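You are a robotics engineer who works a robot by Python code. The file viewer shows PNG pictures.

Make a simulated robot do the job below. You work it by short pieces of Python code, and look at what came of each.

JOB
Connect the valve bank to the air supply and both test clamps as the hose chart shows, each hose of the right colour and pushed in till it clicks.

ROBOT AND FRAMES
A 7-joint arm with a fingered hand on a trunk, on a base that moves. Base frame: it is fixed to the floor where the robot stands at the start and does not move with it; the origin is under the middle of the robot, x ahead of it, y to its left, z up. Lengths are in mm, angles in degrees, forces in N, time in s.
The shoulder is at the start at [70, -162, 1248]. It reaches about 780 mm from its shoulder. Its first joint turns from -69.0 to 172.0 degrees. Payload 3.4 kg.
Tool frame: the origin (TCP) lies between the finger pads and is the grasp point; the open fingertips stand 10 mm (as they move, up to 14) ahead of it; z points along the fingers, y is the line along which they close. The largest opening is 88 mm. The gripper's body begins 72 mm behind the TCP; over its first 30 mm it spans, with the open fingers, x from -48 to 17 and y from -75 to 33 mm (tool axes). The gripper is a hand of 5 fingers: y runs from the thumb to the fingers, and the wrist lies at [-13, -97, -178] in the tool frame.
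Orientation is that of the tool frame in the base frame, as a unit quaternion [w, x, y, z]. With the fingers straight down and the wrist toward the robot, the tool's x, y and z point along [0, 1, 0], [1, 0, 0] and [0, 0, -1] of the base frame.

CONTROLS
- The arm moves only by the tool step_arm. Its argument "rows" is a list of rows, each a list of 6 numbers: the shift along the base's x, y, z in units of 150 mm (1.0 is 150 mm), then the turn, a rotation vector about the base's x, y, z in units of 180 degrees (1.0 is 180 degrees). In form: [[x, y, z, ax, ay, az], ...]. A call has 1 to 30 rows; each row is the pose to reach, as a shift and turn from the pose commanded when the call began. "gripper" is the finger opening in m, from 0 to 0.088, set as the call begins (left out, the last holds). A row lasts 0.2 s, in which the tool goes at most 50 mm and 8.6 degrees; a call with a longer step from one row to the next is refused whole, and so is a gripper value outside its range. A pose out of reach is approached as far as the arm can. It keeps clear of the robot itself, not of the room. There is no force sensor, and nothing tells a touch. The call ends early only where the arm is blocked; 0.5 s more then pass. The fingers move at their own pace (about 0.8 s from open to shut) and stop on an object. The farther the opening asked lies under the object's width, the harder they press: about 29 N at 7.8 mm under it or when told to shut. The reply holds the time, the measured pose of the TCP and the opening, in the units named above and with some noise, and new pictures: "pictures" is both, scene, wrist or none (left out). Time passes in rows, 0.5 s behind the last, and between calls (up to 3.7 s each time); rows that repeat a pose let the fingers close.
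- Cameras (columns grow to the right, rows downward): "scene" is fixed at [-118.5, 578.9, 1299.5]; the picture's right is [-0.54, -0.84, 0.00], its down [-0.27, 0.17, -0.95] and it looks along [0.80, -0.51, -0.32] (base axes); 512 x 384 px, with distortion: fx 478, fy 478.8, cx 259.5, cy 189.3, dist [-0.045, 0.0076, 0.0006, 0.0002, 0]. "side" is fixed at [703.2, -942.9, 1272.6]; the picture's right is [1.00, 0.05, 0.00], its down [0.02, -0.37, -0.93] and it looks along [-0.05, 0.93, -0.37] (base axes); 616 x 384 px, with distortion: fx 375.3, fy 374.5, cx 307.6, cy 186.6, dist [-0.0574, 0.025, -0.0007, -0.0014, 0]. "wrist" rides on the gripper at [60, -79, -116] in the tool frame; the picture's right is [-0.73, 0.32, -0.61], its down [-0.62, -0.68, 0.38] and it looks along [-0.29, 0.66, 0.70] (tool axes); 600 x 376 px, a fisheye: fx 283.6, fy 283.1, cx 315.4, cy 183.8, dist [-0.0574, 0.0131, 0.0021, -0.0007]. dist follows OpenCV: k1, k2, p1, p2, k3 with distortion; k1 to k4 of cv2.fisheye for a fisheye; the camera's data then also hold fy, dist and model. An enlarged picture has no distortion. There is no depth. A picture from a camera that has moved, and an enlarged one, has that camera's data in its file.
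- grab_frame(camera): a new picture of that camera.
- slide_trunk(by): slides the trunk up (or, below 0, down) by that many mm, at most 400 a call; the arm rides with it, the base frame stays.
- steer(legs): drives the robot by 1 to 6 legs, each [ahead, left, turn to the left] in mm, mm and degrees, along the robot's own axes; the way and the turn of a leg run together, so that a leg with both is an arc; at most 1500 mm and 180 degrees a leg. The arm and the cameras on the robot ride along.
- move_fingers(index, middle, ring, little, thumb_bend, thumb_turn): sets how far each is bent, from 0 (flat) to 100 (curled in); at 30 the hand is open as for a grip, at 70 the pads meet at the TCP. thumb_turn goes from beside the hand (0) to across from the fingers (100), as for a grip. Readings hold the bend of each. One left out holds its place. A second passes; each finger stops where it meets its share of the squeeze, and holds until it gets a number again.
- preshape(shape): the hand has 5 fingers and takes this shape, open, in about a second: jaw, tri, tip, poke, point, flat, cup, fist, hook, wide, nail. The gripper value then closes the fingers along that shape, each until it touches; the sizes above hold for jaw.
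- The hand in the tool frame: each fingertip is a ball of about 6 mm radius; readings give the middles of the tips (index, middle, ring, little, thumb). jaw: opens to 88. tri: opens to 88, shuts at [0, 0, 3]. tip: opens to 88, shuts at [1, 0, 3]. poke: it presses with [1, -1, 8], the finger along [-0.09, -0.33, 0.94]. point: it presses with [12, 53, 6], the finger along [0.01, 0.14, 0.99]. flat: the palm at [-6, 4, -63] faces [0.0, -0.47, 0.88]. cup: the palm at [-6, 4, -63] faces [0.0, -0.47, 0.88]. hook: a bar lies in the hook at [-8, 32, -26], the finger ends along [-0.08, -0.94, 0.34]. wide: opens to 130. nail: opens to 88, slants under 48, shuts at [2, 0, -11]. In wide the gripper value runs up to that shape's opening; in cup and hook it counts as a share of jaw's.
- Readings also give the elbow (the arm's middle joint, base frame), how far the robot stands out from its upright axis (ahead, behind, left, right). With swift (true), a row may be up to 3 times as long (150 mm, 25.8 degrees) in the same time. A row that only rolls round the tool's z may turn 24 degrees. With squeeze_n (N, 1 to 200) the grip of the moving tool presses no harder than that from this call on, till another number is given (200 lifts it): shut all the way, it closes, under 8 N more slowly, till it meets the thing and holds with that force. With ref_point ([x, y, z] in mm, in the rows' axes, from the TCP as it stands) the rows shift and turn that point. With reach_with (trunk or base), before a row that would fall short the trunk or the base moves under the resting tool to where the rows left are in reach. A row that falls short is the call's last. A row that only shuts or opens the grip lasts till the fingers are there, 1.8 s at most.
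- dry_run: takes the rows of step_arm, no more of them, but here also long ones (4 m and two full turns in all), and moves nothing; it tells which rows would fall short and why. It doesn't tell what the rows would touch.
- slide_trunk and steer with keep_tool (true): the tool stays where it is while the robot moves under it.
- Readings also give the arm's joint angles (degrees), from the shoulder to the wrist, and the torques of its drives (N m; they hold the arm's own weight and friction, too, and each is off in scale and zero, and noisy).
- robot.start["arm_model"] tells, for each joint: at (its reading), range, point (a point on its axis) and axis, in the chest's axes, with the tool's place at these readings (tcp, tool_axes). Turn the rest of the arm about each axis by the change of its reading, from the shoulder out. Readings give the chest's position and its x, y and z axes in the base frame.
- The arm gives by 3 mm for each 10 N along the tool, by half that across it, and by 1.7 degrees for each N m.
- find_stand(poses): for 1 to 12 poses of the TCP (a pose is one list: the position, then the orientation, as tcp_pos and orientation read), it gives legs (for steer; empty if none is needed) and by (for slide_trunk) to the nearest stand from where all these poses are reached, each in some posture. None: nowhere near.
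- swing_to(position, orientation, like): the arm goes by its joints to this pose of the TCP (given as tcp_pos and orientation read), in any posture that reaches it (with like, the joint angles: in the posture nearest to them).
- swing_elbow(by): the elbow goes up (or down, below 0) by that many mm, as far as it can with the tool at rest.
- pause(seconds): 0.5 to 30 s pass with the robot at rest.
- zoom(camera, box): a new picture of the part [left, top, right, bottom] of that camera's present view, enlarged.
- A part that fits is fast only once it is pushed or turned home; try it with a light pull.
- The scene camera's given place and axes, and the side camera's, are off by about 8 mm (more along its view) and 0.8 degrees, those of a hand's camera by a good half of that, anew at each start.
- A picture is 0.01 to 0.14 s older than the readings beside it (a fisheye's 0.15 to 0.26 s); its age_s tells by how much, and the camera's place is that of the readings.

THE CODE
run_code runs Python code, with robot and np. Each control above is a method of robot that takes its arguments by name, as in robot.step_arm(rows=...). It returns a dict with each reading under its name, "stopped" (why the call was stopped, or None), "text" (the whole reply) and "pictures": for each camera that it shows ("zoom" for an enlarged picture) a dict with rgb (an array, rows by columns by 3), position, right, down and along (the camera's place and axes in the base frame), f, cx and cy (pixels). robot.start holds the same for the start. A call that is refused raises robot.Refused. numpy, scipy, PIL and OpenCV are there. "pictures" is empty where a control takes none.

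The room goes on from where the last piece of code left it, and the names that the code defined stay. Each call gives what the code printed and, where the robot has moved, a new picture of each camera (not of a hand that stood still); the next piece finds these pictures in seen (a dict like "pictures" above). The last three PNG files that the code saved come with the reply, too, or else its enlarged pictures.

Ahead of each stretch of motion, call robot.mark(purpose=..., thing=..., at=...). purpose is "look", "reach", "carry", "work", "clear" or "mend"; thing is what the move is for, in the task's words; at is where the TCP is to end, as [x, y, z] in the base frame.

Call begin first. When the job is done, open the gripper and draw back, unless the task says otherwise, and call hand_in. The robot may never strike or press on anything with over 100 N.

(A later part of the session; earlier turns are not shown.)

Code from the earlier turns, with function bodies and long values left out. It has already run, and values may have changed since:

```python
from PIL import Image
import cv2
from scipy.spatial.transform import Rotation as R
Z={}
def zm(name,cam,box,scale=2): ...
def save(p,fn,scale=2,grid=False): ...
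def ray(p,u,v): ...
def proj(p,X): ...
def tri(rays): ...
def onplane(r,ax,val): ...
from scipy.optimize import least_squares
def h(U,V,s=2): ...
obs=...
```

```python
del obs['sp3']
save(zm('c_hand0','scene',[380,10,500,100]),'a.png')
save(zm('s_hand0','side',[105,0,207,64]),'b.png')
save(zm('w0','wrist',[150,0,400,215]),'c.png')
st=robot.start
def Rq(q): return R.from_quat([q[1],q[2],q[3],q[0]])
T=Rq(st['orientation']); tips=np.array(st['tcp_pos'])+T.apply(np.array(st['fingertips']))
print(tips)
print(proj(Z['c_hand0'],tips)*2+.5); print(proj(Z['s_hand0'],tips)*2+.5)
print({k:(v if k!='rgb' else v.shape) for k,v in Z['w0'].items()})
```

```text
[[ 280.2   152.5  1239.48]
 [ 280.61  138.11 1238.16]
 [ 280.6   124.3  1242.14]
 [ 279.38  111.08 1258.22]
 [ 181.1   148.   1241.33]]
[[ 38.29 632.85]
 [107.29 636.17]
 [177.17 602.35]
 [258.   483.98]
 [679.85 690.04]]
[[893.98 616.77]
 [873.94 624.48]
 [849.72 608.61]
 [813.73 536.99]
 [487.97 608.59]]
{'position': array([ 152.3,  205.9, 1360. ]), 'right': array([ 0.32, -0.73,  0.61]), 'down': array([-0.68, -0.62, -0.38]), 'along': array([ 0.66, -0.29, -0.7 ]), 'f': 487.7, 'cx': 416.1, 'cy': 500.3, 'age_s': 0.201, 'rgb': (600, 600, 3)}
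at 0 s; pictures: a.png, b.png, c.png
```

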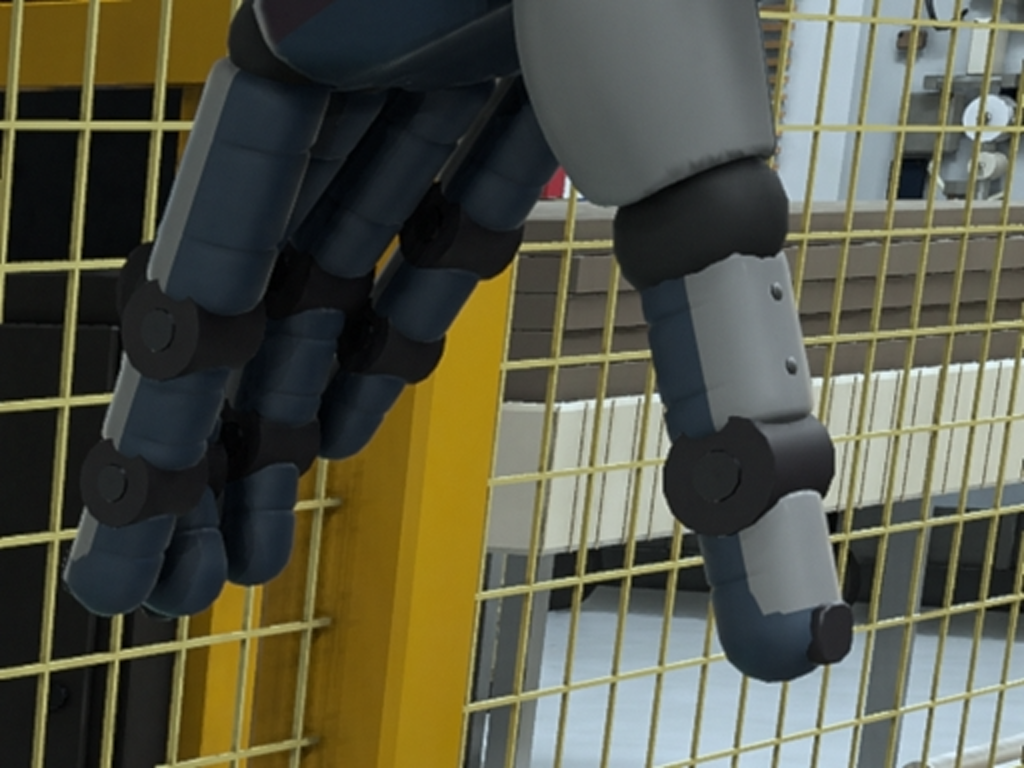

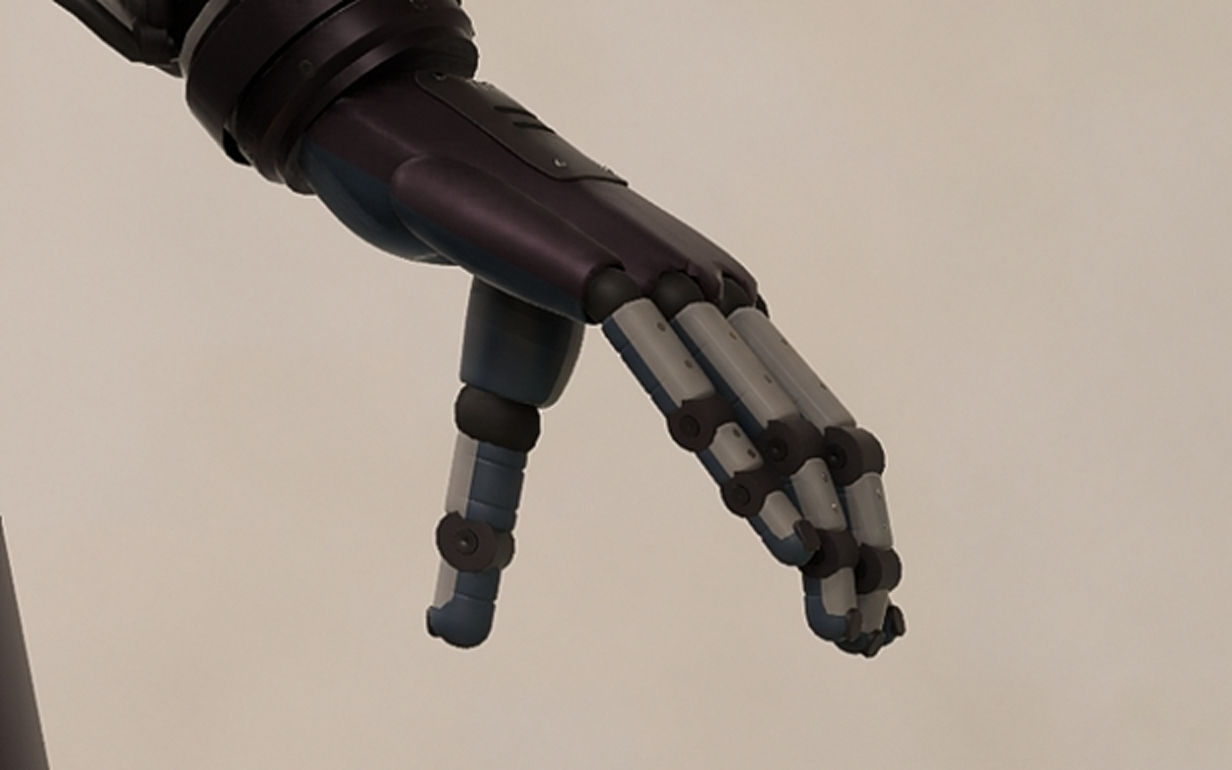

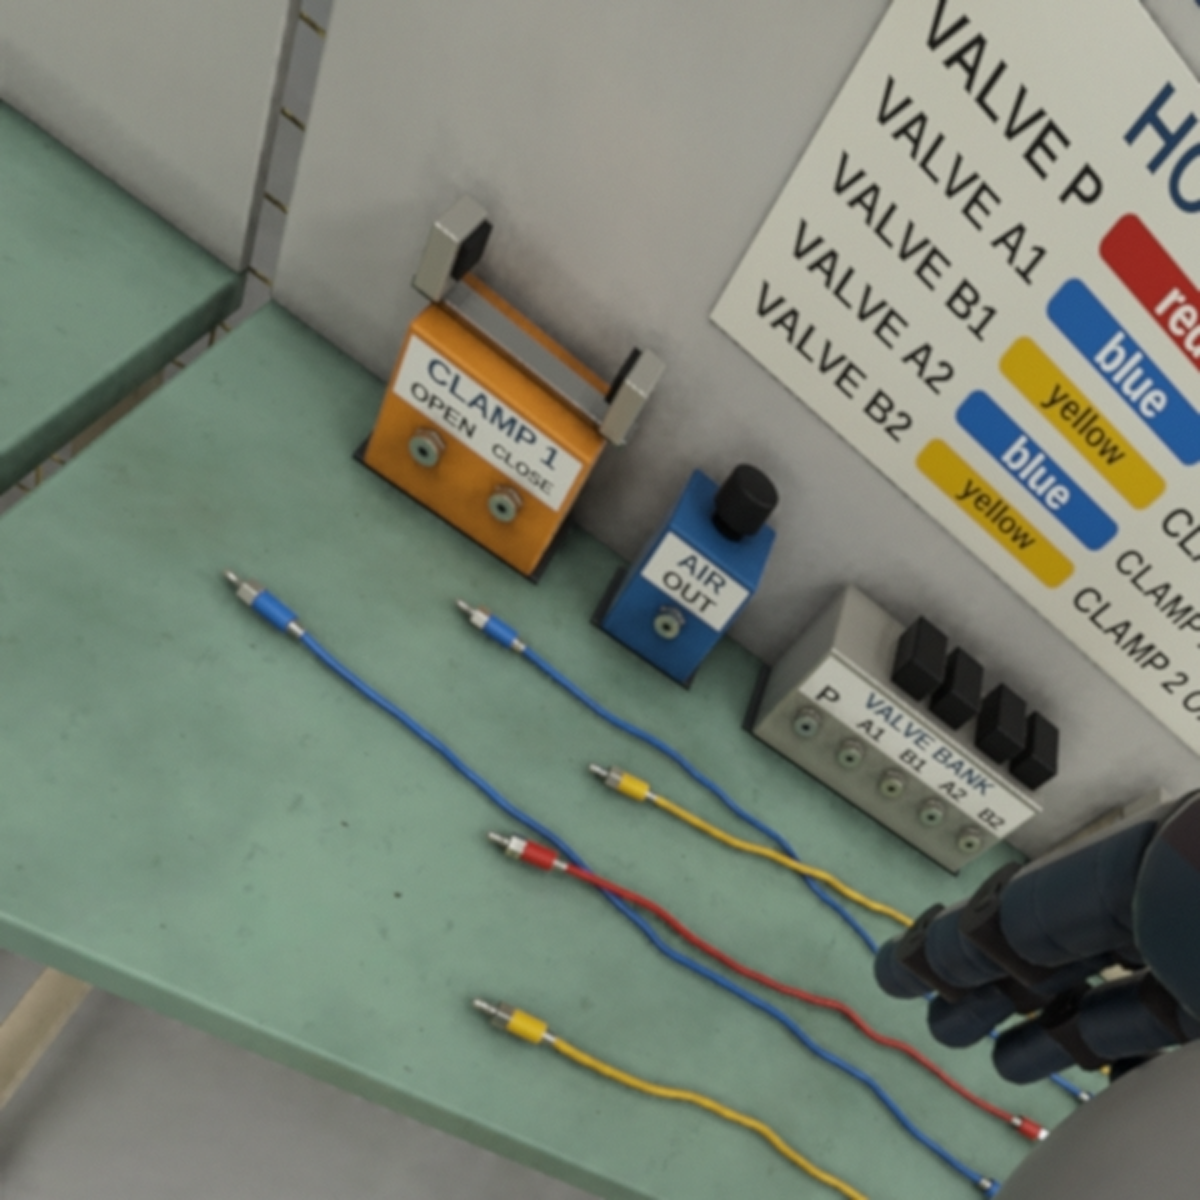

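```python
for k,(u,v) in dict(C1O=(423,451),C1C=(502,508),AIR=(666,626),P=(806,725),A1=(849,757),B1=(890,787),A2=(930,816),B2=(969,844),sp1=(398,895),sp2=(345,824),
   c1TL=(413,336),c1BL=(393,381),c1BR=(557,511),aTL=(668,532),aTR=(749,596),aBR=(724,634),aBL=(641,571),vTL=(831,654),vBL=(799,691),vTR=(1036,812),vBR=(995,848)).items():
    obs[k].append(('w0',u,v))
obs['BaLt']=[('c_left1',78,632),('w0',224,573)]
obs['BbLt']=[('c_left1',353,258),('w0',457,602)]
obs['Y2Lt']=[('c_left2',85,230),('w0',589,767)]
obs['RLt']=[('c_left2',217,461),('w0',489,835)]
obs['Y1Lt']=[('c_left2',715,607),('w0',473,1001)]
POSE={'w0':(np.array(st['tcp_pos']),Rq(st['orientation']))}
def camof(n): return {'c':'scene','s':'side','w':'wrist'}[n[0]]
# known points: (picture, U,V, X, sigma mm)
known=[('c_hand0',115,568,tips[0],1.5),('c_hand0',180,570,tips[1],1.5),('c_hand0',253,545,tips[2],1.5),('c_hand0',775,622,tips[4],1.5),
       ('s_hand0',463,618,tips[4],1.5),('s_hand0',828,615,tips[2],1.5),('s_hand0',790,542,tips[3],1.5),
       ('w0',905,968,tips[0],1.5),('w0',958,1018,tips[1],1.5),('w0',1020,1055,tips[2],1.5)]
CAL={'scene':np.zeros(6),'side':np.zeros(6),'wrist':np.zeros(6)}
def corr(p,cam,c=None):
    c=CAL[cam] if c is None else c
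    A=np.stack([p['right'],p['down'],p['along']],1).astype(float)
    U,_,Vt=np.linalg.svd(A);A=U@Vt
    B=A@R.from_rotvec(np.radians(c[3:])).as_matrix()
    q={k:v for k,v in p.items()}
    q['position']=np.array(p['position'])+A@c[:3]; q['right'],q['down'],q['along']=B.T
    return q
def angres(p,U,V,X):
    u,v=h(U,V)
    d=X-p['position']; zc=d@p['along']
    return np.array([p['f']*(d@p['right'])/zc+p['cx']-u,p['f']*(d@p['down'])/zc+p['cy']-v]),zc
PORTS=['C1O','C1C','AIR','P','A1','B1','A2','B2','C2O','C2C']
def BA(verbose=True):
    names=list(obs)
    X0=[tri([ray(corr(Z[n],camof(n)),*h(u,v)) for n,u,v in obs[k]])[0] for k in names]
    x0=np.concatenate([CAL['scene'],CAL['side'],CAL['wrist'],np.ravel(X0)])
    def res(x,rep=False):
        C={'scene':x[:6],'side':x[6:12],'wrist':x[12:18]}
        P=dict(zip(names,x[18:].reshape(-1,3)))
        cams={}
        def cam(n):
            if n not in cams: cams[n]=corr(Z[n],camof(n),C[camof(n)])
            return cams[n]
        r=[]
        for k in names:
            for n,u,v in obs[k]:
                e,zc=angres(cam(n),u,v,P[k]); s=0.7 if n[0]!='w' else 0.8
                if k.endswith('t'): s*=2
                r+=list(e/s)
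                if rep and np.abs(e/s).max()>2: print('  big',k,n,e)
        for n,u,v,X,s in known:
            e,zc=angres(cam(n),u,v,X); r+=list(e*zc/Z[n]['f']/s)
            if rep: print('  known',n,e*zc/Z[n]['f'])
        for c,sp,sa in (('scene',6,.6),('side',6,.6),('wrist',3,.35)):
            r+=list(C[c][:3]/np.array([sp,sp,sp*1.6]))+list(C[c][3:]/sa)
        for grp,s in ((PORTS,.15),([k for k in names if k[-2:] in('TL','TR')],.3),([k for k in names if k[-2:] in('BL','BR')],.3),([k for k in names if k[:2]=='sp'],.3)):
            z=np.array([P[k][2] for k in grp]); r+=list((z-z.mean())/s)
        for a,b in (('c1TL','c1BL'),('aTL','aBL'),('aTR','aBR'),('vTL','vBL'),('vTR','vBR'),('c2TL','c2BL'),('c2TR','c2BR')):
            r+=list((P[a]-P[b])[:2]/.3)
        return np.array(r)
    s=least_squares(res,x0,loss='soft_l1')
    if verbose: res(s.x,True); print('cost',s.cost)
    CAL['scene'],CAL['side'],CAL['wrist']=s.x[:6],s.x[6:12],s.x[12:18]
    cov=np.linalg.inv(s.jac.T@s.jac)
    PT=dict(zip(names,s.x[18:].reshape(-1,3)))
    SD=dict(zip(names,np.sqrt(np.diag(cov))[18:].reshape(-1,3)))
    return PT,SD
PT,SD=BA()
print(CAL)
for k in PT: print(k,PT[k],SD[k])
```

```text
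big c1BL w0 [0.13 4.79]
  big aTR w0 [-0.15 -1.6 ]
  big aBR w0 [-2.68 -1.77]
  big vBR w0 [ 1.99 -5.51]
  known c_hand0 [-0.42  0.6 ]
  known c_hand0 [0.26 0.81]
  known c_hand0 [-0.07 -0.52]
  known c_hand0 [-0.71 -0.76]
  known s_hand0 [ 0.28 -0.3 ]
  known s_hand0 [-0.34  0.23]
  known s_hand0 [-0.    0.49]
  known w0 [-0.1  -0.04]
  known w0 [-0.48 -0.04]
  known w0 [0.24 0.02]
cost 35.59859993663204
{'scene': array([-1.1 ,  6.28,  4.23,  0.02, -0.86,  0.34]), 'side': array([3.4 , 0.16, 4.2 , 0.14, 0.01, 0.1 ]), 'wrist': array([-4.92, -2.61,  7.2 , -0.4 , -0.28,  0.37])}
C1O [743.65 447.51 873.44] [4.11 3.79 3.  ]
C1C [756.02 392.36 873.48] [4.08 3.61 3.  ]
AIR [784.38 262.98 873.54] [4.06 3.36 3.  ]
P [812.78 135.32 873.52] [4.12 3.36 3.  ]
A1 [822.43  91.01 873.5 ] [4.16 3.42 3.  ]
B1 [832.44  46.88 873.5 ] [4.21 3.5  3.  ]
A2 [842.49   2.68 873.48] [4.27 3.61 3.  ]
B2 [852.27 -41.53 873.5 ] [4.33 3.74 3.  ]
C2O [ 887.72 -200.73  873.53] [4.62 4.35 3.  ]
C2C [ 899.9  -255.56  873.48] [4.74 4.6  3.  ]
c1TL [750.3  480.31 930.68] [4.17 3.92 2.72]
c1BR [775.77 365.55 888.53] [4.14 3.57 2.95]
c1BL [750.24 480.33 888.57] [4.18 3.93 2.96]
aTL [790.75 298.66 930.81] [4.1  3.43 2.72]
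aTR [805.37 232.71 930.83] [4.12 3.37 2.72]
aBR [805.45 232.72 888.47] [4.13 3.37 2.96]
aBL [790.75 298.59 888.32] [4.11 3.44 2.96]
vTL [821.83 158.47 930.85] [4.15 3.37 2.72]
vTR [870.44 -59.26 930.75] [4.41 3.84 2.72]
vBR [870.47 -59.24 888.55] [4.42 3.84 2.95]
vBL [821.81 158.39 888.43] [4.17 3.38 2.95]
c2TL [ 894.63 -168.02  930.69] [4.6  4.25 2.72]
c2TR [ 920.21 -282.75  930.69] [4.85 4.77 2.72]
c2BR [ 920.21 -282.76  888.49] [4.86 4.77 2.95]
c2BL [ 894.58 -167.97  888.52] [4.61 4.25 2.95]
Y1Rt [ 614.02 -488.73  825.45] [3.89 5.14 3.02]
BaRt [ 603.96 -238.93  825.51] [3.28 3.85 2.99]
RRt [ 687.99 -251.68  825.79] [3.67 4.09 3.07]
BbRt [ 763.48 -320.06  825.79] [4.14 4.58 3.14]
Y2Rt [ 845.26 -437.51  826.26] [4.76 5.35 3.25]
sp1 [493.32 269.79 817.64] [2.57 2.62 3.03]
sp2 [509.97 317.95 817.59] [2.73 2.8  3.05]
sp4 [ 646.53 -421.68  817.53] [3.81 4.77 3.03]
sp5 [ 761.37 -421.59  817.59] [4.31 5.03 3.07]
BaLt [594.35 464.85 826.19] [4.37 3.63 3.6 ]
BbLt [707.51 376.99 825.19] [5.46 3.6  3.97]
Y2Lt [668.08 239.12 826.09] [5.26 3.38 4.05]
RLt [566.39 255.98 823.35] [4.13 2.99 3.79]
Y1Lt [461.32 198.81 826.24] [3.23 2.64 3.64]
at 0 s; pictures: none, as the robot has not moved
```

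```python
save(zm('c_under','scene',[280,220,512,384]),'a.png')
save(zm('w_under','wrist',[20,90,420,376]),'b.png')
save(zm('s_all','side',[0,0,616,384]),'c.png')
```

```text
at 0 s; pictures: a.png, b.png, c.png
```

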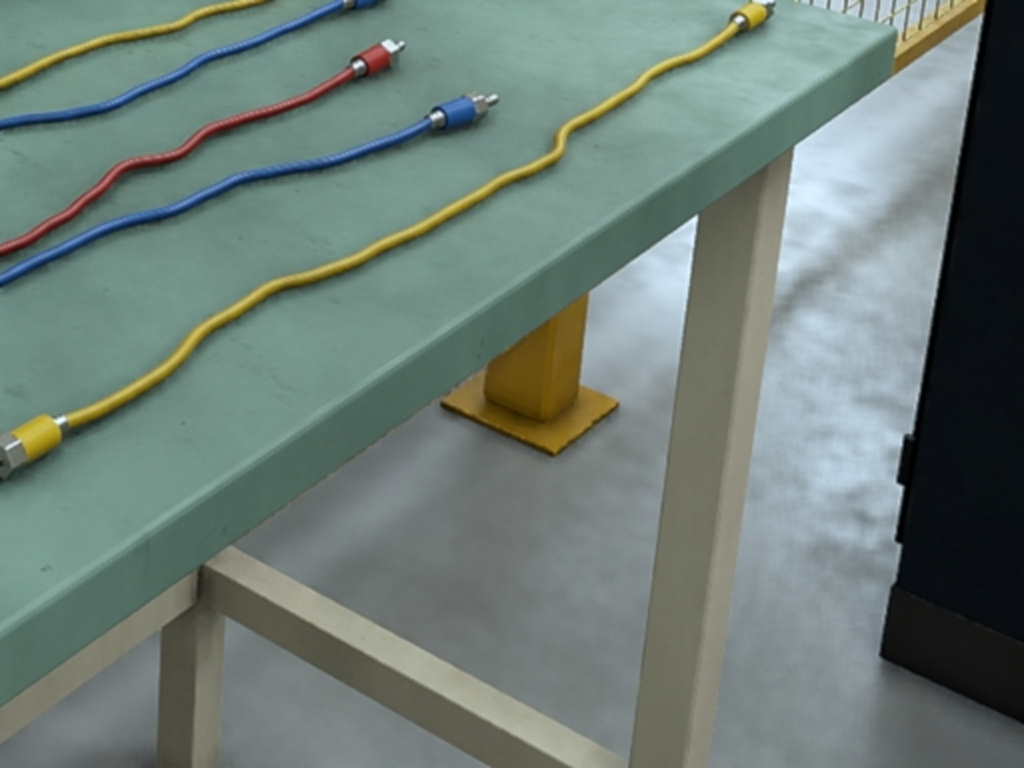

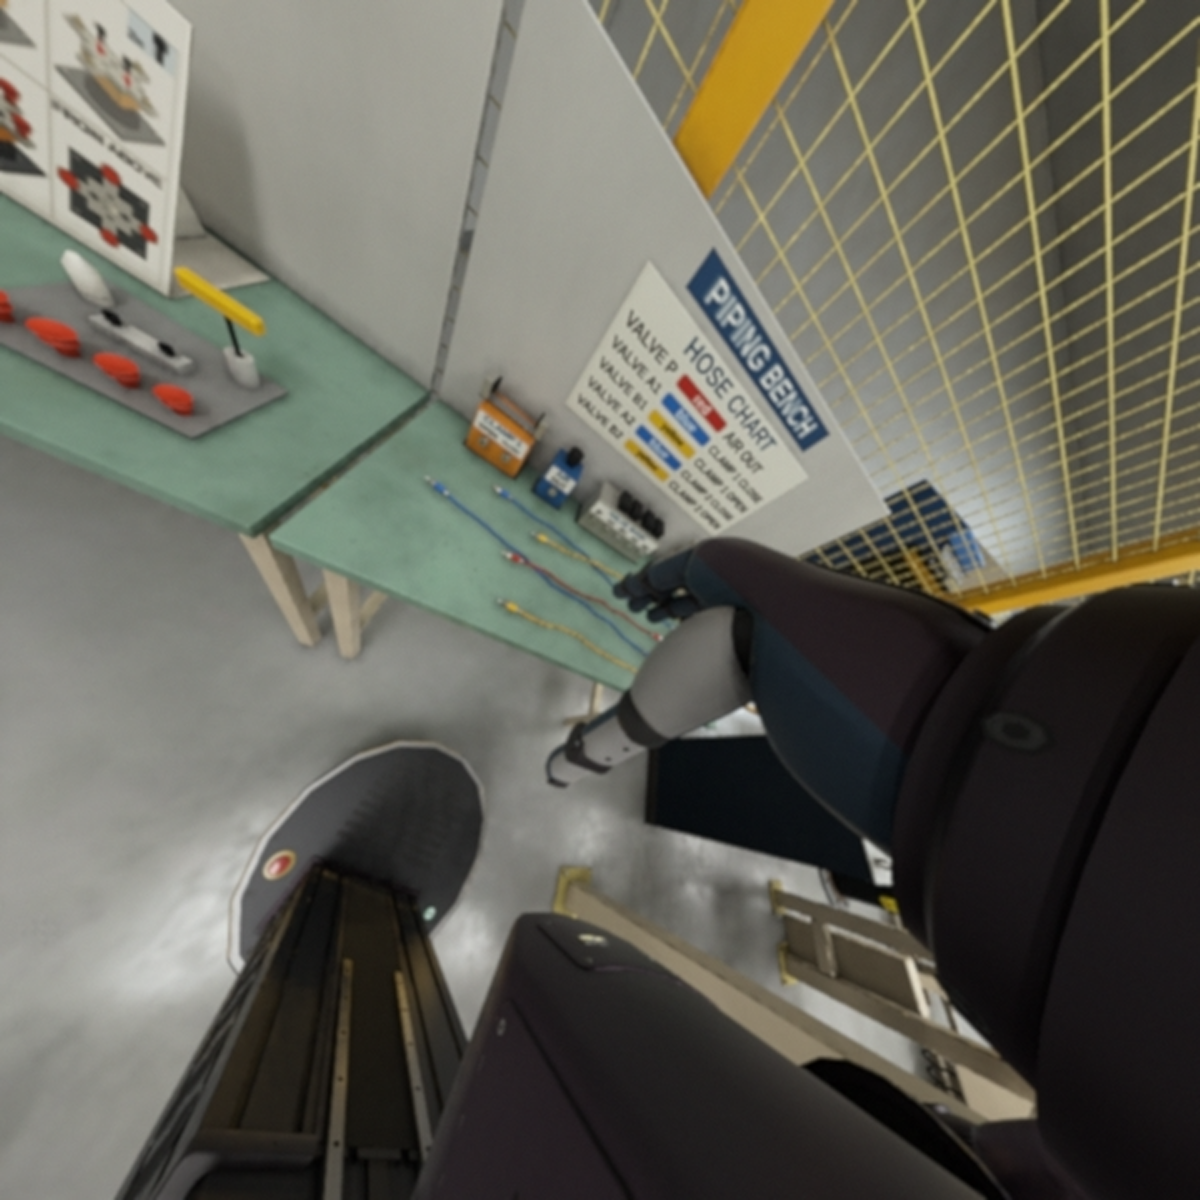

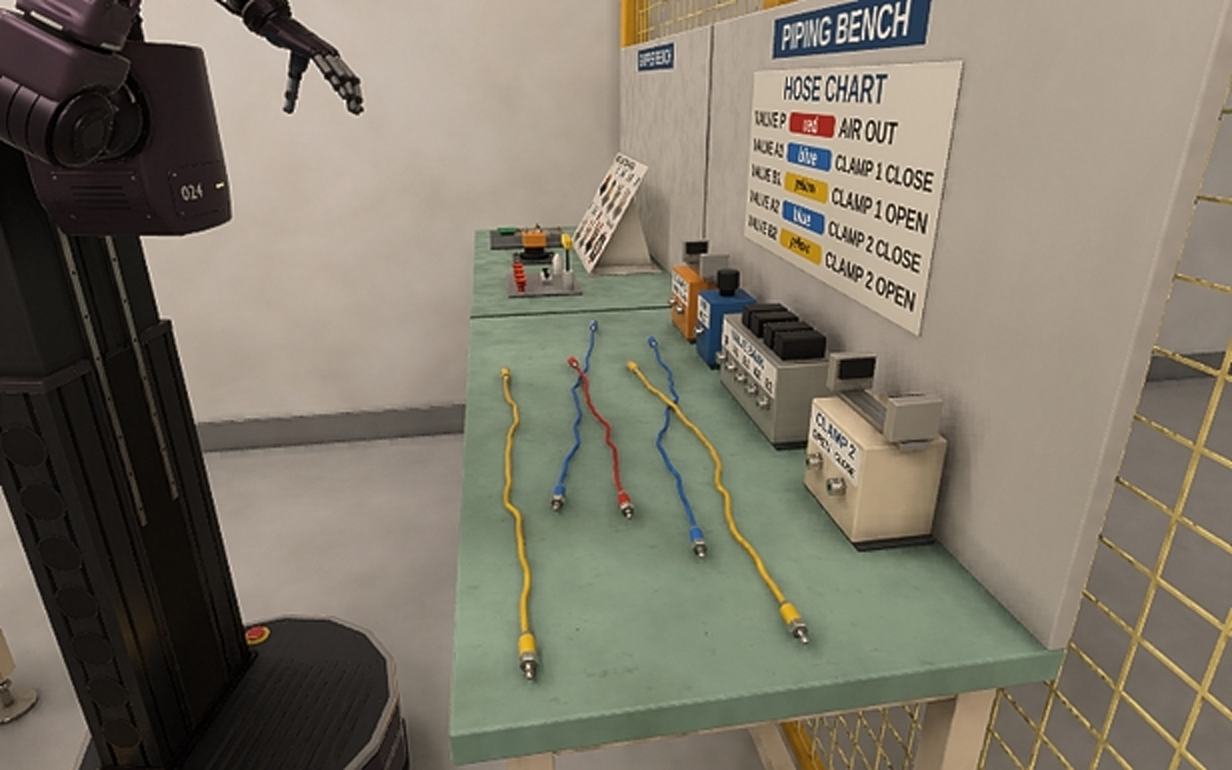

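```python
def C(n): return corr(Z[n],camof(n))
def rr(n,U,V): return ray(C(n),*h(U,V))
def benchfit():
    global YAW,RB,nU,nV
    Pp=np.array([PT[k] for k in PORTS]); c=np.polyfit(Pp[:,1],Pp[:,0],1)
    YAW=np.degrees(np.arctan(-c[0])); RB=R.from_euler('z',YAW,degrees=True)
    nU=RB.apply([1,0,0]); nV=RB.apply([0,1,0])
benchfit()
def toB(X): return RB.inv().apply(X)
def toW(X): return RB.apply(X)
print(YAW)
for k in PT:
    if k in PORTS or k.endswith('t'): print(k,toB(PT[k]))
ZT=817.6
print('corner FR',toB(onplane(rr('s_all',452,737),2,ZT)),'BR',toB(onplane(rr('s_all',1063,650),2,ZT)),'FL',toB(onplane(rr('s_all',471,319),2,ZT)))
print('leg L foot',toB(onplane(rr('w_under',349,657),2,0)),toB(onplane(rr('w_under',310,645),2,0)))
print('leg R',toB(onplane(rr('c_under',735,400),0,620)), toB(tri([rr('c_under',770,165),rr('s_all',530,762)])[0]))
print('cabinet',toB(onplane(rr('c_under',882,655),2,0)),toB(onplane(rr('w_under',647,822),2,0)),toB(onplane(rr('w_under',650,748),2,0)))
print('post',toB(onplane(rr('w_under',572,875),2,0)))
print('chest bottom front',onplane(rr('s_all',232,218),1,0),onplane(rr('s_all',150,236),1,-90),'col',onplane(rr('s_all',200,470),1,80))
print('base top',onplane(rr('s_all',397,690),1,0))
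# block features
for nm,a,b in (('jaw c1 right top',('s_valve',418,72),None),):
    pass
AM=st['arm_model']
ax=np.array(AM['axis']);ax/=np.linalg.norm(ax,axis=1)[:,None]; pt=np.array(AM['point']); q0=np.array(AM['at']); rng=np.array(AM['range'])
T0=np.array(AM['tool_axes']).T; p0=np.array(AM['tcp'])
def rot(a,t):
    K=np.array([[0,-a[2],a[1]],[a[2],0,-a[0]],[-a[1],a[0],0]]);return np.eye(3)+np.sin(t)*K+(1-np.cos(t))*K@K
def fk(q,full=False):
    Rm=np.eye(3);t=np.zeros(3);P=[];A=[]
    for i in range(7):
        P.append(Rm@pt[i]+t);A.append(Rm@ax[i])
        r=rot(ax[i],np.radians(q[i]-q0[i])); t=Rm@(pt[i]-r@pt[i])+t; Rm=Rm@r
    if full: return Rm@p0+t,Rm@T0,np.array(P),np.array(A)
    return Rm@p0+t,Rm@T0
print(fk(q0)); print(fk(np.zeros(7),True))
```

```text
12.530542503824122
C1O [823.03 275.51 873.44]
C1C [823.13 218.99 873.48]
AIR [822.75  86.54 873.54]
P [822.78 -44.25 873.52]
A1 [822.58 -89.59 873.5 ]
B1 [ 822.78 -134.84  873.5 ]
A2 [ 823.   -180.17  873.48]
B2 [ 822.96 -225.45  873.5 ]
C2O [ 823.02 -388.55  873.53]
C2C [ 823.02 -444.71  873.48]
Y1Rt [ 493.36 -610.31  825.45]
BaRt [ 537.73 -364.27  825.51]
RRt [ 617.   -394.96  825.79]
BbRt [ 675.85 -478.08  825.79]
Y2Rt [ 730.21 -610.48  826.26]
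BaLt [681.04 324.83 826.19]
BbLt [772.45 214.51 825.19]
Y2Lt [704.05  88.48 826.09]
RLt [608.43 127.   823.35]
Y1Lt [493.47  93.98 826.24]
corner FR [ 432.73 -651.12  817.6 ] BR [ 949.64 -646.94  817.6 ] FL [431.07 412.22 817.6 ]
leg L foot [474.72 363.54   0.  ] [473.68 479.88   0.  ]
leg R [ 494.08 -634.65  535.16] [ 485.06 -604.23  723.32]
cabinet [  541.05 -1175.87     0.  ] [  141.34 -1196.68     0.  ] [  497.33 -1191.89     0.  ]
post [ -77.82 -768.89    0.  ]
chest bottom front [ 151.2     0.   1109.25] [  97.4   -90.   1102.27] col [-34.11  80.   680.5 ]
base top [281.77   0.   303.13]
(array([229.8, 148.2,  -5.8]), array([[-0.,  1., -0.],
       [ 1.,  0.,  0.],
       [ 0., -0., -1.]]))
(array([  40.2 , -148.88, -770.47]), array([[ 0. ,  0.8, -0.6],
       [ 1. , -0. , -0. ],
       [-0. , -0.6, -0.8]]), array([[  69.9 ,  -94.7 ,    0.  ],
       [  69.93, -161.2 ,   -0.04],
       [  69.92, -161.22,  -92.69],
       [  98.33, -161.25, -309.  ],
       [  69.81, -161.35, -392.61],
       [  69.79, -161.42, -570.15],
       [  69.84, -161.46, -625.13]]), array([[ 0., -1.,  0.],
       [-1., -0., -0.],
       [-0., -0., -1.],
       [-0., -1.,  0.],
       [-0., -0., -1.],
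       [-0., -1.,  0.],
       [-0., -0., -1.]]))
at 0 s; pictures: none, as the robot has not moved
```

```python
pz,Tz,Pz,Az=fk(np.zeros(7),True)
S0=np.array([69.9,-161.25,0]);E0=np.array([28.45,0,-309.]);W0=np.array([0,0,-570.15])
Wt=Tz.T@(S0+W0-pz); print('wrist in tool',Wt)
def Ry(t): return rot(np.array([0,-1.,0]),t)
def ik_all(p,T,n=72):
    W=p+T@Wt; d=W-S0; L=np.linalg.norm(d)
    a=np.linalg.norm(E0);b=np.linalg.norm(W0-E0)
    c=(L*L-a*a-b*b)/(2*a*b)
    if abs(c)>1: return np.zeros((0,7)),np.zeros((0,3))
    off=np.arctan2(28.45,309)+np.arctan2(28.45,261.15)
    q4=np.arccos(c)+off
    w=E0+Ry(q4)@(W0-E0)
    R0=R.align_vectors([d/L],[w/np.linalg.norm(w)])[0]
    Rs=R.from_rotvec(np.outer(np.linspace(0,2*np.pi,n,endpoint=False),d/L))*R0
    e=-Rs.as_euler('YXZ'); El=S0+Rs.apply(E0)
    Rw=(Rs*R.from_matrix(Ry(q4))).inv()*R.from_matrix(T@Tz.T)
    g=-Rw.as_euler('ZYZ')
    out=[];els=[]
    for e_ in (e,np.stack([e[:,0]+np.pi,np.pi-e[:,1],e[:,2]+np.pi],1)):
        for g_ in (g,np.stack([g[:,0]+np.pi,-g[:,1],g[:,2]+np.pi],1)):
            q=np.degrees(np.concatenate([e_,np.full((n,1),q4),g_],1)); q=(q+180)%360-180
            out.append(q);els.append(El)
    return np.concatenate(out),np.concatenate(els)
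def margin(Q):
    m=np.minimum(Q-rng[:,0],rng[:,1]-Q); m[...,3]=np.minimum(Q[...,3]-25,rng[3,1]-Q[...,3]); return m
Q,_=ik_all(*fk(q0)); i=np.argmin(np.abs(Q-q0).sum(1)); print(Q[i],fk(Q[i])[0])
def toolB(dirdeg,mode,tilt,roll=0):
    # tool axes in bench frame for a plug that points along dirdeg (0 = into the wall, 90 = left); tilt leans the fingers toward the plug's tip
    d=np.array([np.cos(np.radians(dirdeg)),np.sin(np.radians(dirdeg)),0]); dn=np.array([0,0,-1.]); t=np.radians(tilt)
    z=dn*np.cos(t)+d*np.sin(t); x=d*np.cos(t)-dn*np.sin(t)
    if mode=='B': x=-x
    M=np.stack([x,np.cross(z,x),z],1)
    return rot(d,np.radians(roll))@M
def best(stand,pB,TB):
    u,v,hd,zs=stand; Rh=rot(np.array([0,0,1.]),np.radians(hd))
    Q,El=ik_all(Rh.T@(np.array(pB)-[u,v,zs]),Rh.T@TB)
    if len(Q)==0: return -99,None
    m=margin(Q).min(1); m[El[:,2]+zs<ZT+130]=-50
    i=np.argmax(m); return m[i],Q[i]
PB={k:toB(PT[k]) for k in PT}
Lp=['Y1Lt','BaLt','RLt','Y2Lt','BbLt'];Rp=['Y1Rt','BaRt','RRt','BbRt','Y2Rt']
def table(stand,tA,tB,rA=0,rB=0):
    a=[best(stand,PB[k]-[0,33,0],toolB(90,'A',tA))[0] for k in Lp]
    b=[best(stand,PB[k]-[19,0,0],toolB(0,'A',tA,rA))[0] for k in ['C1O','C1C','AIR','A2','B2']]
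    c=[best(stand,PB[k]+[0,33,0],toolB(-90,'B',tB))[0] for k in Rp]
    d=[best(stand,PB[k]-[19,0,0],toolB(0,'B',tB,rB))[0] for k in ['P','A1','B1','C2O','C2C']]
    e=[best(stand,PB[k]+[0,33,0],toolB(-90,'A',tA))[0] for k in Rp]
    print(stand,tA,tB,'Lpick',np.round(a),'Ains',np.round(b),'RpickB',np.round(c),'Bins',np.round(d),'RpickA',np.round(e))
for stand in [(250,0,0,1200),(300,0,0,1200),(300,100,0,1200),(300,100,20,1200),(300,-100,20,1200),(330,-100,30,1200),(330,0,30,1150),(330,0,30,1280)]:
    for tA in (0,20): table(stand,tA,20)
```

```text
wrist in tool [ -12.48  -96.88 -177.83]
[151.88  -6.89 -84.66 117.01 -66.95  80.76 -56.85] [229.9  148.57  -5.75]
(250, 0, 0, 1200) 0 20 Lpick [  6. -10.   7.  14.  11.] Ains [-99. -99. -99.   5.   5.] RpickB [44.  7. 21. 42. 35.] Bins [ 46.  47.  46.   7. -99.] RpickA [ 17.  13.  13.  -4. -99.]
(250, 0, 0, 1200) 20 20 Lpick [ 8.  5.  8. 24. 23.] Ains [-99. -99.  -6.   6.   7.] RpickB [44.  7. 21. 42. 35.] Bins [ 46.  47.  46.   7. -99.] RpickA [ 30.   6.  12.  10. -99.]
(300, 0, 0, 1200) 0 20 Lpick [12. -7.  1. 10. 10.] Ains [-99. -99. -10.   3.   3.] RpickB [42.  3. 14. 34. 47.] Bins [45. 45. 46. 23.  8.] RpickA [ 22.  13.  16.  10. -99.]
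(300, 0, 0, 1200) 20 20 Lpick [ 6.  5.  1. 15. 22.] Ains [-99. -99.  -3.   3.   4.] RpickB [42.  3. 14. 34. 47.] Bins [45. 45. 46. 23.  8.] RpickA [ 33.   5.  10.  19. -99.]
(300, 100, 0, 1200) 0 20 Lpick [-2.  2. -3.  7. 16.] Ains [-99. -99.   2.   4.   5.] RpickB [ 41.  17.  29.  40. -99.] Bins [ 46.  45.  43. -99. -99.] RpickA [-99.  24.  17. -99. -99.]
(300, 100, 0, 1200) 20 20 Lpick [-4. 12.  3. 20. 26.] Ains [-99.  -8.   4.   4.   6.] RpickB [ 41.  17.  29.  40. -99.] Bins [ 46.  45.  43. -99. -99.] RpickA [ 26.  16.  22.  13. -99.]
(300, 100, 20, 1200) 0 20 Lpick [-5.  8. -3.  0. 11.] Ains [-10.  -2.   3.  15.  20.] RpickB [ 21.  21.  31.  42. -99.] Bins [ 37.  41.  47. -99. -99.] RpickA [-99.  33.  20.  -5. -99.]
(300, 100, 20, 1200) 20 20 Lpick [-5.  7.  1. 11. 19.] Ains [-2.  0.  2. 12. 19.] RpickB [ 21.  21.  31.  42. -99.] Bins [ 37.  41.  47. -99. -99.] RpickA [ 20.  27.  26.  19. -99.]
(300, -100, 20, 1200) 0 20 Lpick [  1. -12.   4.   8.  12.] Ains [-99. -99. -15.   2.   1.] RpickB [20. -5.  1. 17. 45.] Bins [35. 33. 32. 44. 35.] RpickA [39. 13. 18. 17. -2.]
(300, -100, 20, 1200) 20 20 Lpick [14.  6.  2.  9. 23.] Ains [-99. -99.  -4.  -0.  -2.] RpickB [20. -5.  1. 17. 45.] Bins [35. 33. 32. 44. 35.] RpickA [34.  6. 13. 24. 15.]
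(330, -100, 30, 1200) 0 20 Lpick [ 1.  1.  3.  3. 12.] Ains [-99. -99.  -4.  -0.   4.] RpickB [14. -3.  0. 15. 29.] Bins [22. 21. 21. 40. 35.] RpickA [44. 10. 26. 27.  7.]
(330, -100, 30, 1200) 20 20 Lpick [13. 10. -2.  1. 16.] Ains [-99. -99.  -1.  -3.  -1.] RpickB [14. -3.  0. 15. 29.] Bins [22. 21. 21. 40. 35.] RpickA [37.  9. 19. 24. 20.]
(330, 0, 30, 1150) 0 20 Lpick [-2. 10.  0. -3.  8.] Ains [-99.  -8.   1.  13.  16.] RpickB [13.  0.  6. 26. 41.] Bins [16. 18. 22. 24. 10.] RpickA [ 35.  17.  31.  25. -99.]
(330, 0, 30, 1150) 20 20 Lpick [ -8.  10. -14.  -5.  10.] Ains [-10.  -2.   1.  11.  11.] RpickB [13.  0.  6. 26. 41.] Bins [16. 18. 22. 24. 10.] RpickA [42. 10. 26. 28. 10.]
(330, 0, 30, 1280) 0 20 Lpick [16.  9. 11. 12. 10.] Ains [-99. -99.   5.  11.  14.] RpickB [24.  7. 18. 31. 29.] Bins [33. 34. 38. 23. -5.] RpickA [ 19.  19.  16.  18. -99.]
(330, 0, 30, 1280) 20 20 Lpick [18. 13. 20. 23. 20.] Ains [-99.  -2.   2.   7.  11.] RpickB [24.  7. 18. 31. 29.] Bins [33. 34. 38. 23. -5.] RpickA [ 41.  27.  23.  21. -99.]
at 0 s; pictures: none, as the robot has not moved
```

```python
ZA=825.7
for nm,(u,v) in dict(tip=(78,632),hexf=(150,610),hexb=(199,595),slv=(305,565),fer=(348,548)).items():
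    print(nm,toB(onplane(rr('c_left1',u,v),2,ZA)))
# ferrule ends
FER={'BaL':[('c_left1',348,548),('s_far',695,163)],'BbL':[('c_left1',565,182),('s_far',1071,259)],'Y2L':[('c_left2',240,145),('s_far',967,427)],'RL':[('c_left2',391,345),('s_far',585,391)],'Y1L':[('c_left2',899,505),('s_far',153,471)],
 'Y1R':[('c_right',882,364),('s_near2',122,362)],'BaR':[('c_right',292,551),('s_near1',211,174)],'RR':[('c_right',140,450),('s_near1',559,218)],'BbR':[('c_right',118,319),('s_near1',980,415)],'Y2R':[('c_right',222,184),('s_near2',1020,256)]}
PL={}
for k,o in FER.items():
    X,e=tri([rr(*a) for a in o]); X=toB(X); t=PB[k+'t']; d=t-X
    PL[k]=(t,d/np.linalg.norm(d)); print(k,X,np.round(e,1),'len',np.linalg.norm(d).round(1),'dir',np.degrees(np.arctan2(d[1],d[0])).round(1),'pitch',np.degrees(np.arcsin(d[2]/np.linalg.norm(d))).round(1))
print('label plane',[toB(PT[k])[0].round(1) for k in ('c1TL','aTL','vTL','c2TR')])
print('c2 jaw L top front',toB(tri([rr('c_cl2',400,27),rr('s_p2',912,160)])[0]),'valve top corner',toB(tri([rr('c_valve',55,255),rr('s_p1',521,344)])[0]))
print('solenoid',toB(tri([rr('c_valve',232,40),rr('s_p1',636,288)])[0]))
def seg_box(a,b,lo,hi):
    t=np.linspace(0,1,8)[:,None,None]; P=a[None]*(1-t)+b[None]*t
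    return np.linalg.norm(np.maximum(0,np.maximum(lo-P,P-hi)),axis=2).min(0)
def best(stand,pB,TB,full=False):
    u,v,hd,zs=stand; Rh=rot(np.array([0,0,1.]),np.radians(hd))
    p=Rh.T@(np.array(pB)-[u,v,zs]);T=Rh.T@TB
    Q,El=ik_all(p,T,36)
    if len(Q)==0: return -99,None
    m=margin(Q).min(1); m[El[:,2]+zs<ZT+200]=-50; m[Q[:,5]<0]=-60
    W=np.tile(p+T@Wt,(len(Q),1))
    dd=seg_box(El,W,np.array([-100,-100,-145.]),np.array([150,100,80.]))
    m=np.minimum(m,(dd-55)/2)
    i=np.argmax(m); return m[i],Q[i]
def pdir(k): d=PL[k][1]; return np.degrees(np.arctan2(d[1],d[0]))
def posesM(tilt,roll):
    L=[(k,PL[k][0]-36*PL[k][1],toolB(pdir(k),'A',tilt)) for k in ['Y2L','BbL','RR','BaR','Y1R','BbR','Y2R']]
    L+=[(k,PB[k]-[19,0,0],toolB(0,'A',tilt,roll)) for k in ['P','A1','B1','A2','B2','C2O','C2C']]
    return L
def posesL(tilt,roll):
    L=[(k,PL[k][0]-36*PL[k][1],toolB(pdir(k),'A',tilt)) for k in ['RL','BaL','Y1L']]
    L+=[(k,PB[k]-[19,0,0],toolB(0,'A',tilt,roll)) for k in ['AIR','C1C','C1O']]
    return L
print('wrist offset with roll 20',toolB(0,'A',0,20)@Wt)
from scipy.optimize import differential_evolution
def opt(L):
    def f(s):
        if min(np.hypot(s[0]-475,s[1]-364),np.hypot(s[0]-485,s[1]+604))<320: return 200
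        return -min(best(s,p,T)[0] for k,p,T in L)
    r=differential_evolution(f,[(150,370),(-330,300),(-20,60),(1130,1400)],popsize=6,maxiter=14,seed=1,polish=False)
    print(np.round(r.x),{k:round(best(r.x,p,T)[0]) for k,p,T in L})
import time;t0=time.time()
opt(posesM(8,15)); print(time.time()-t0)
opt(posesL(8,30))
```

```text
tip [681.91 324.55 825.7 ]
hexf [678.68 311.25 825.7 ]
hexb [676.46 302.06 825.7 ]
slv [670.8  282.23 825.7 ]
fer [669.97 273.22 825.7 ]
BaL [670.07 273.62 826.79] [1. 1.] len 52.4 dir 77.9 pitch -0.6
BbL [767.31 162.61 827.1 ] [1. 1.] len 52.2 dir 84.3 pitch -2.1
Y2L [710.91  36.28 826.65] [0.5 0.5] len 52.6 dir 97.5 pitch -0.6
RL [611.76  75.12 828.72] [0.6 0.6] len 52.3 dir 93.7 pitch -5.9
Y1L [492.86  41.13 826.52] [0.9 0.9] len 52.9 dir 89.3 pitch -0.3
Y1R [ 493.08 -558.27  825.65] [0.1 0.1] len 52.0 dir -89.7 pitch -0.2
BaR [ 547.54 -313.83  826.14] [1. 1.] len 51.4 dir -101.0 pitch -0.7
RR [ 616.31 -342.88  826.42] [0.3 0.3] len 52.1 dir -89.2 pitch -0.7
BbR [ 681.57 -426.3   826.56] [0.5 0.5] len 52.1 dir -96.3 pitch -0.8
Y2R [ 729.69 -558.84  826.4 ] [0.3 0.3] len 51.6 dir -89.4 pitch -0.2
label plane [np.float64(836.6), np.float64(836.7), np.float64(836.6), np.float64(836.9)]
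c2 jaw L top front [ 855.4  -356.96  987.26] valve top corner [838.05 -21.49 936.09]
solenoid [847.78 -76.35 966.38]
wrist offset with roll 20 [-12.48  30.22 200.24]
[ 366. -172.   44. 1363.] {'Y2L': 19, 'BbL': 18, 'RR': 41, 'BaR': 37, 'Y1R': 43, 'BbR': 38, 'Y2R': 15, 'P': 13, 'A1': 15, 'B1': 13, 'A2': 14, 'B2': 17, 'C2O': 22, 'C2C': 20}
5.286999464035034
[ 280.  103.   52. 1398.] {'RL': 20, 'BaL': 20, 'Y1L': 20, 'AIR': 37, 'C1C': 32, 'C1O': 28}
at 0 s; pictures: none, as the robot has not moved
```

```python
LAST=dict(st)
def note(r,show=True):
    global LAST
    LAST=r
    if show:
        p=np.array(r['tcp_pos'])
        print('t',r.get('time_s'),'stopped',r['stopped'],'tcpB',toB(p),'w',r['width'],'q',r['joint angles'])
    return r
def leg_to(u,v,hd):
    x,y,a=LAST['robot x, y, heading']; d=toW([u,v,0])[:2]-[x,y]; th=np.radians(hd+YAW-a)
    b=np.radians(a)+th/2; k=1 if abs(th)<1e-6 else (th/2)/np.sin(th/2)
    return [float(k*(d[0]*np.cos(b)+d[1]*np.sin(b))),float(k*(-d[0]*np.sin(b)+d[1]*np.cos(b))),float(np.degrees(th))]
leg=leg_to(360,-172,43); print(leg)
g=PL['Y2L'][0]-31*PL['Y2L'][1]
robot.mark(purpose='reach',thing='left plug of the rear yellow hose',at=[float(x) for x in toW(g)])
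r=note(robot.steer(legs=[leg])); print(r['text'])
r=note(robot.slide_trunk(by=105))
r=note(robot.preshape(shape='tri')); print(r['text'])
```

```text
[312.7037927688116, -269.4017041470489, 55.83054250382412]
t 3.0 stopped None tcpB [ 423.12  100.19 1242.3 ] w 87.5 q [151.9, -6.8, -84.6, 117.1, -66.9, 80.8, -56.8]
time_s: 3.0
tcp_pos: [391.3, 189.6, 1242.3]
orientation: [0.0, 0.297, 0.955, 0.0]
width: 87.5
shape: jaw
bend: [30.0, 30.0, 30.0, 30.0, 30.0, 97.0]
fingertips: [[4.9, 49.0, 2.7], [-9.5, 49.4, 4.0], [-23.3, 49.4, 0.0], [-36.5, 48.2, -16.1], [0.4, -50.1, 0.7]]
joint angles: [151.9, -6.8, -84.6, 117.1, -66.9, 80.8, -56.8]
joint torques: [4.91, 5.27, 2.95, -2.85, -0.46, 0.15, 0.02]
elbow: [582.6, 34.1, 1516.5]
trunk travel left (down, up): [-734.0, 206.0]
robot x, y, heading: [385.2, -84.2, 55.7]
stands out: [293.0, 261.0, 261.0, 261.0]
chest position: [385.2, -84.5, 1246.7]
chest axes: [[0.5673, 0.8235, 0.0009], [-0.8235, 0.5673, 0.0], [-0.0005, -0.0007, 1.0]]
t 4.9 stopped None tcpB [ 424.55  100.18 1345.7 ] w 87.5 q [151.8, -6.9, -84.6, 117.0, -67.0, 80.8, -56.8]
t 5.8 stopped None tcpB [ 424.5    99.98 1346.1 ] w 86.6 q [151.8, -6.9, -84.6, 117.0, -66.9, 80.8, -56.8]
time_s: 5.8
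tcp_pos: [392.7, 189.7, 1346.1]
orientation: [-0.001, 0.297, 0.955, 0.0]
width: 86.6
shape: tri
bend: [31.0, 30.0, 91.0, 92.0, 30.0, 97.0]
fingertips: [[7.2, 49.1, 2.1], [-7.3, 50.3, 2.9], [-20.3, -6.7, -41.5], [-31.6, -8.2, -46.6], [0.4, -50.1, 0.7]]
joint angles: [151.8, -6.9, -84.6, 117.0, -66.9, 80.8, -56.8]
joint torques: [5.25, 5.12, 3.1, -2.94, -0.45, 0.12, 0.02]
elbow: [582.0, 34.2, 1622.6]
trunk travel left (down, up): [-839.0, 101.0]
robot x, y, heading: [385.2, -84.2, 55.7]
stands out: [294.0, 261.0, 261.0, 261.0]
chest position: [385.7, -84.2, 1352.8]
chest axes: [[0.5673, 0.8235, 0.0], [-0.8235, 0.5673, 0.0004], [0.0003, -0.0002, 1.0]]
at 6 s; pictures: scene, wrist, side
```

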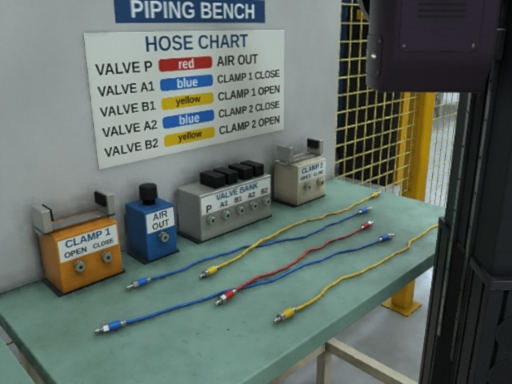

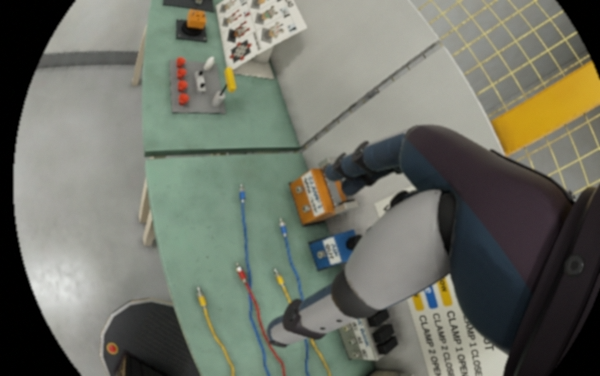

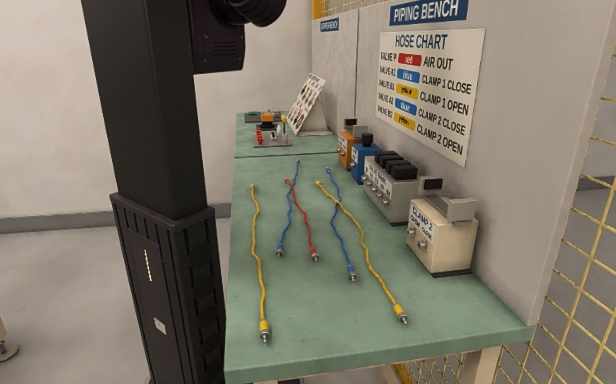

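```python
from scipy.spatial.transform import Slerp
from scipy.interpolate import PchipInterpolator
def meas(r=None):
    r=r or LAST
    return np.array(r['tcp_pos'],float),Rq(r['orientation'])
CMD=list(meas())
def poseW(pB,TB): return toW(np.array(pB,float)),RB*R.from_matrix(TB)
def plan(wps,v=40.,w=7.5,vend=None,ramp=2.5,minrows=2,rad=25.):
    """flowing path from the commanded pose through wps (world poses); returns the poses of the rows"""
    P=np.array([CMD[0]]+[p for p,_ in wps]); RV=[np.zeros(3)]+[(r*CMD[1].inv()).as_rotvec() for _,r in wps]; RV=np.array(RV)
    X=np.concatenate([P/v,np.degrees(RV)/w],1)
    nrm=lambda D: np.maximum(np.linalg.norm(D[...,:3],axis=-1),np.linalg.norm(D[...,3:],axis=-1))
    seg=nrm(np.diff(X,axis=0))+1e-9
    pts=[X[0]]
    for i in range(1,len(X)-1):
        a=min(rad/v,0.45*seg[i-1]);b=min(rad/v*2,0.45*seg[i]) if i==1 else min(rad/v,0.45*seg[i])
        if 1<i and i==len(X)-2: a=min(rad/v*2,0.45*seg[i-1])
        A=X[i]+(X[i-1]-X[i])*a/seg[i-1];B=X[i]+(X[i+1]-X[i])*b/seg[i]
        for t in np.linspace(0,1,9): pts.append((1-t)**2*A+2*t*(1-t)*X[i]+t*t*B)
    pts.append(X[-1]);pts=np.array(pts)
    s=np.concatenate([[0],np.cumsum(nrm(np.diff(pts,axis=0))+1e-9)]);L=s[-1]
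    n=max(minrows,int(np.ceil(L+ramp)))
    k=np.arange(n)+.5; sp=np.minimum(1,np.minimum(k/max(ramp,.5),(n-k)/max(ramp,.5))); ss=np.cumsum(sp)/sp.sum()*L
    Y=np.stack([np.interp(ss,s,pts[:,j]) for j in range(6)],1)
    return [(y[:3]*v,R.from_rotvec(np.radians(y[3:]*w))*CMD[1]) for y in Y]
def torows(ps): return [[float(x) for x in list((p-CMD[0])/150)+list((r*CMD[1].inv()).as_rotvec()/np.pi)] for p,r in ps]
def dry(ps):
    d=robot.dry_run(rows=torows(ps)); print('dry',len(ps),d['text'][:600]); return d
def run(ps,show=True,**kw):
    global CMD
    r=robot.step_arm(rows=torows(ps),**kw); note(r,show)
    CMD=[ps[-1][0].copy(),ps[-1][1]]
    p,q=meas(r)
    if show: print('  err pos',toB(p-CMD[0]),'rot',toB(np.degrees((q*CMD[1].inv()).as_rotvec())))
    if r['stopped'] or 'short' in r['text']: print(r['text'])
    return r
TILT=8.;GD=34.
def graspB(k,dz=0):
    t,d=PL[k]; d=d*[1,1,0]; d=d/np.linalg.norm(d); p=t-GD*d; p[2]=ZT+13+dz
    return p,toolB(pdir(k),'A',TILT)
p,T=graspB('Y2L',25)
ps=plan([poseW(p+[-15,0,70],T),poseW(p,T)],v=44)
d=dry(ps)
```

```text
dry 16 every row is in reach
fingertips at the last pose, as now bent (base frame): [[724.0, 231.0, 856.0], [729.0, 218.0, 853.0], [684.0, 180.0, 894.0], [685.0, 169.0, 899.0], [633.0, 190.0, 856.0]]
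at 6 s; pictures: scene, wrist, side
```

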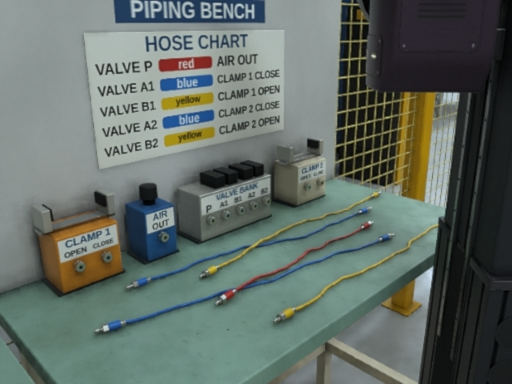

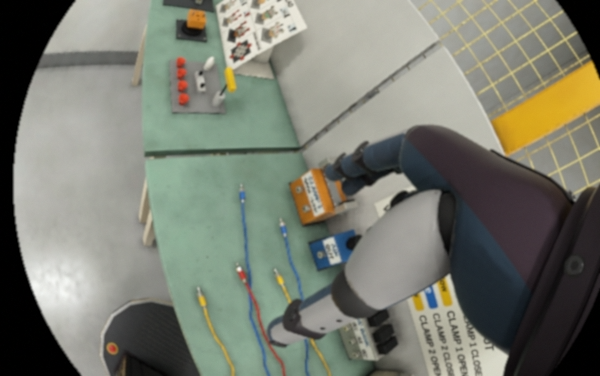

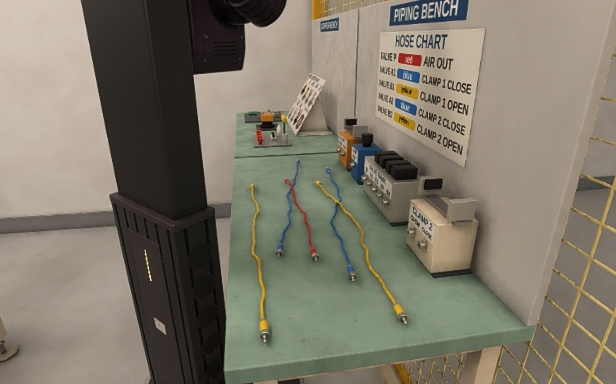

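```python
zm('w1','wrist',[170,160,400,376])
r=run(ps,gripper=0.030); print(r['fingertips'],r['bend'],r['elbow'])
def boxat(cam,X,half):
    base=robot.grab_frame(camera=cam)['pictures'][cam]
    uv=proj(corr(base,cam),X)[0]; H,W=base['rgb'].shape[:2]
    hw=half; hh=half*(H/W if cam!='wrist' else 1)
    cx=np.clip(uv[0],hw,W-hw);cy=np.clip(uv[1],hh,H-hh)
    return [int(round(cx-hw)),int(round(cy-hh)),int(round(cx+hw)),int(round(cy+hh))]
def tipsW(r=None):
    r=r or LAST; p,q=meas(r); return p+q.apply(np.array(r['fingertips']))
def draw(name,marks=(),circles=(),lines=(),s=2):
    im=cv2.resize(Z[name]['rgb'],None,fx=s,fy=s,interpolation=cv2.INTER_CUBIC).copy(); c=C(name)
    def px(X): return (proj(c,X)[0]+.5)*s-.5
    S=16
    for X,rad in circles:
        u=px(X); zc=(X-c['position'])@c['along']
        dv=(X-c['position'])/np.linalg.norm(X-c['position']); a=np.cross(dv,[0,0,1.]);a/=np.linalg.norm(a);b=np.cross(dv,a)
        for t in np.linspace(0,2*np.pi,24,endpoint=False):
            w=px(X+rad*(a*np.cos(t)+b*np.sin(t))); cv2.circle(im,(int(w[0]*S),int(w[1]*S)),20,(255,0,255),-1,cv2.LINE_AA,4)
    for X in marks:
        u=px(X); cv2.circle(im,(int(u[0]*S),int(u[1]*S)),32,(255,0,0),-1,cv2.LINE_AA,4)
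    for A,B in lines:
        a=px(A);b=px(B); cv2.line(im,(int(a[0]*S),int(a[1]*S)),(int(b[0]*S),int(b[1]*S)),(0,255,255),1,cv2.LINE_AA,4)
    return im
SN=[1]; ST={}
def look(X,hs=(43,52,75),tag=None):
    SN[0]+=1; n=SN[0]
    for cam,pre,hf in (('scene','c',hs[0]),('side','s',hs[1]),('wrist','w',hs[2])):
        zm(f'{pre}{n}',cam,boxat(cam,X,hf))
    ST[n]=LAST; return n
def show(n,**kw):
    for pre,fn in (('c','a.png'),('s','b.png'),('w','c.png')):
        Image.fromarray(draw(f'{pre}{n}',**kw)).save(fn)
n=look(meas()[0]+[0,0,-5],hs=(50,52,100)); tw=tipsW()
show(n,circles=[(tw[0],6.5),(tw[1],6.5),(tw[4],7.5)],marks=[PT['Y2Lt']]); print(n)
```

```text
t 9.6 stopped None tcpB [707.44  52.97 857.8 ] w 29.5 q [71.2, 12.8, -141.9, 99.8, -154.5, 75.3, -14.9]
  err pos [-1.03 -1.79  2.2 ] rot [-0.17 -0.   -0.01]
[[7.0, 20.8, 4.2], [-7.1, 20.8, 3.6], [-21.4, -6.2, -45.7], [-30.9, -6.7, -51.8], [0.3, -22.5, 2.3]] [56.0, 56.0, 95.0, 96.0, 56.0, 100.0] [761.1, 84.7, 1232.6]
2
at 10 s; pictures: scene, wrist, side, a.png, b.png, c.png
```

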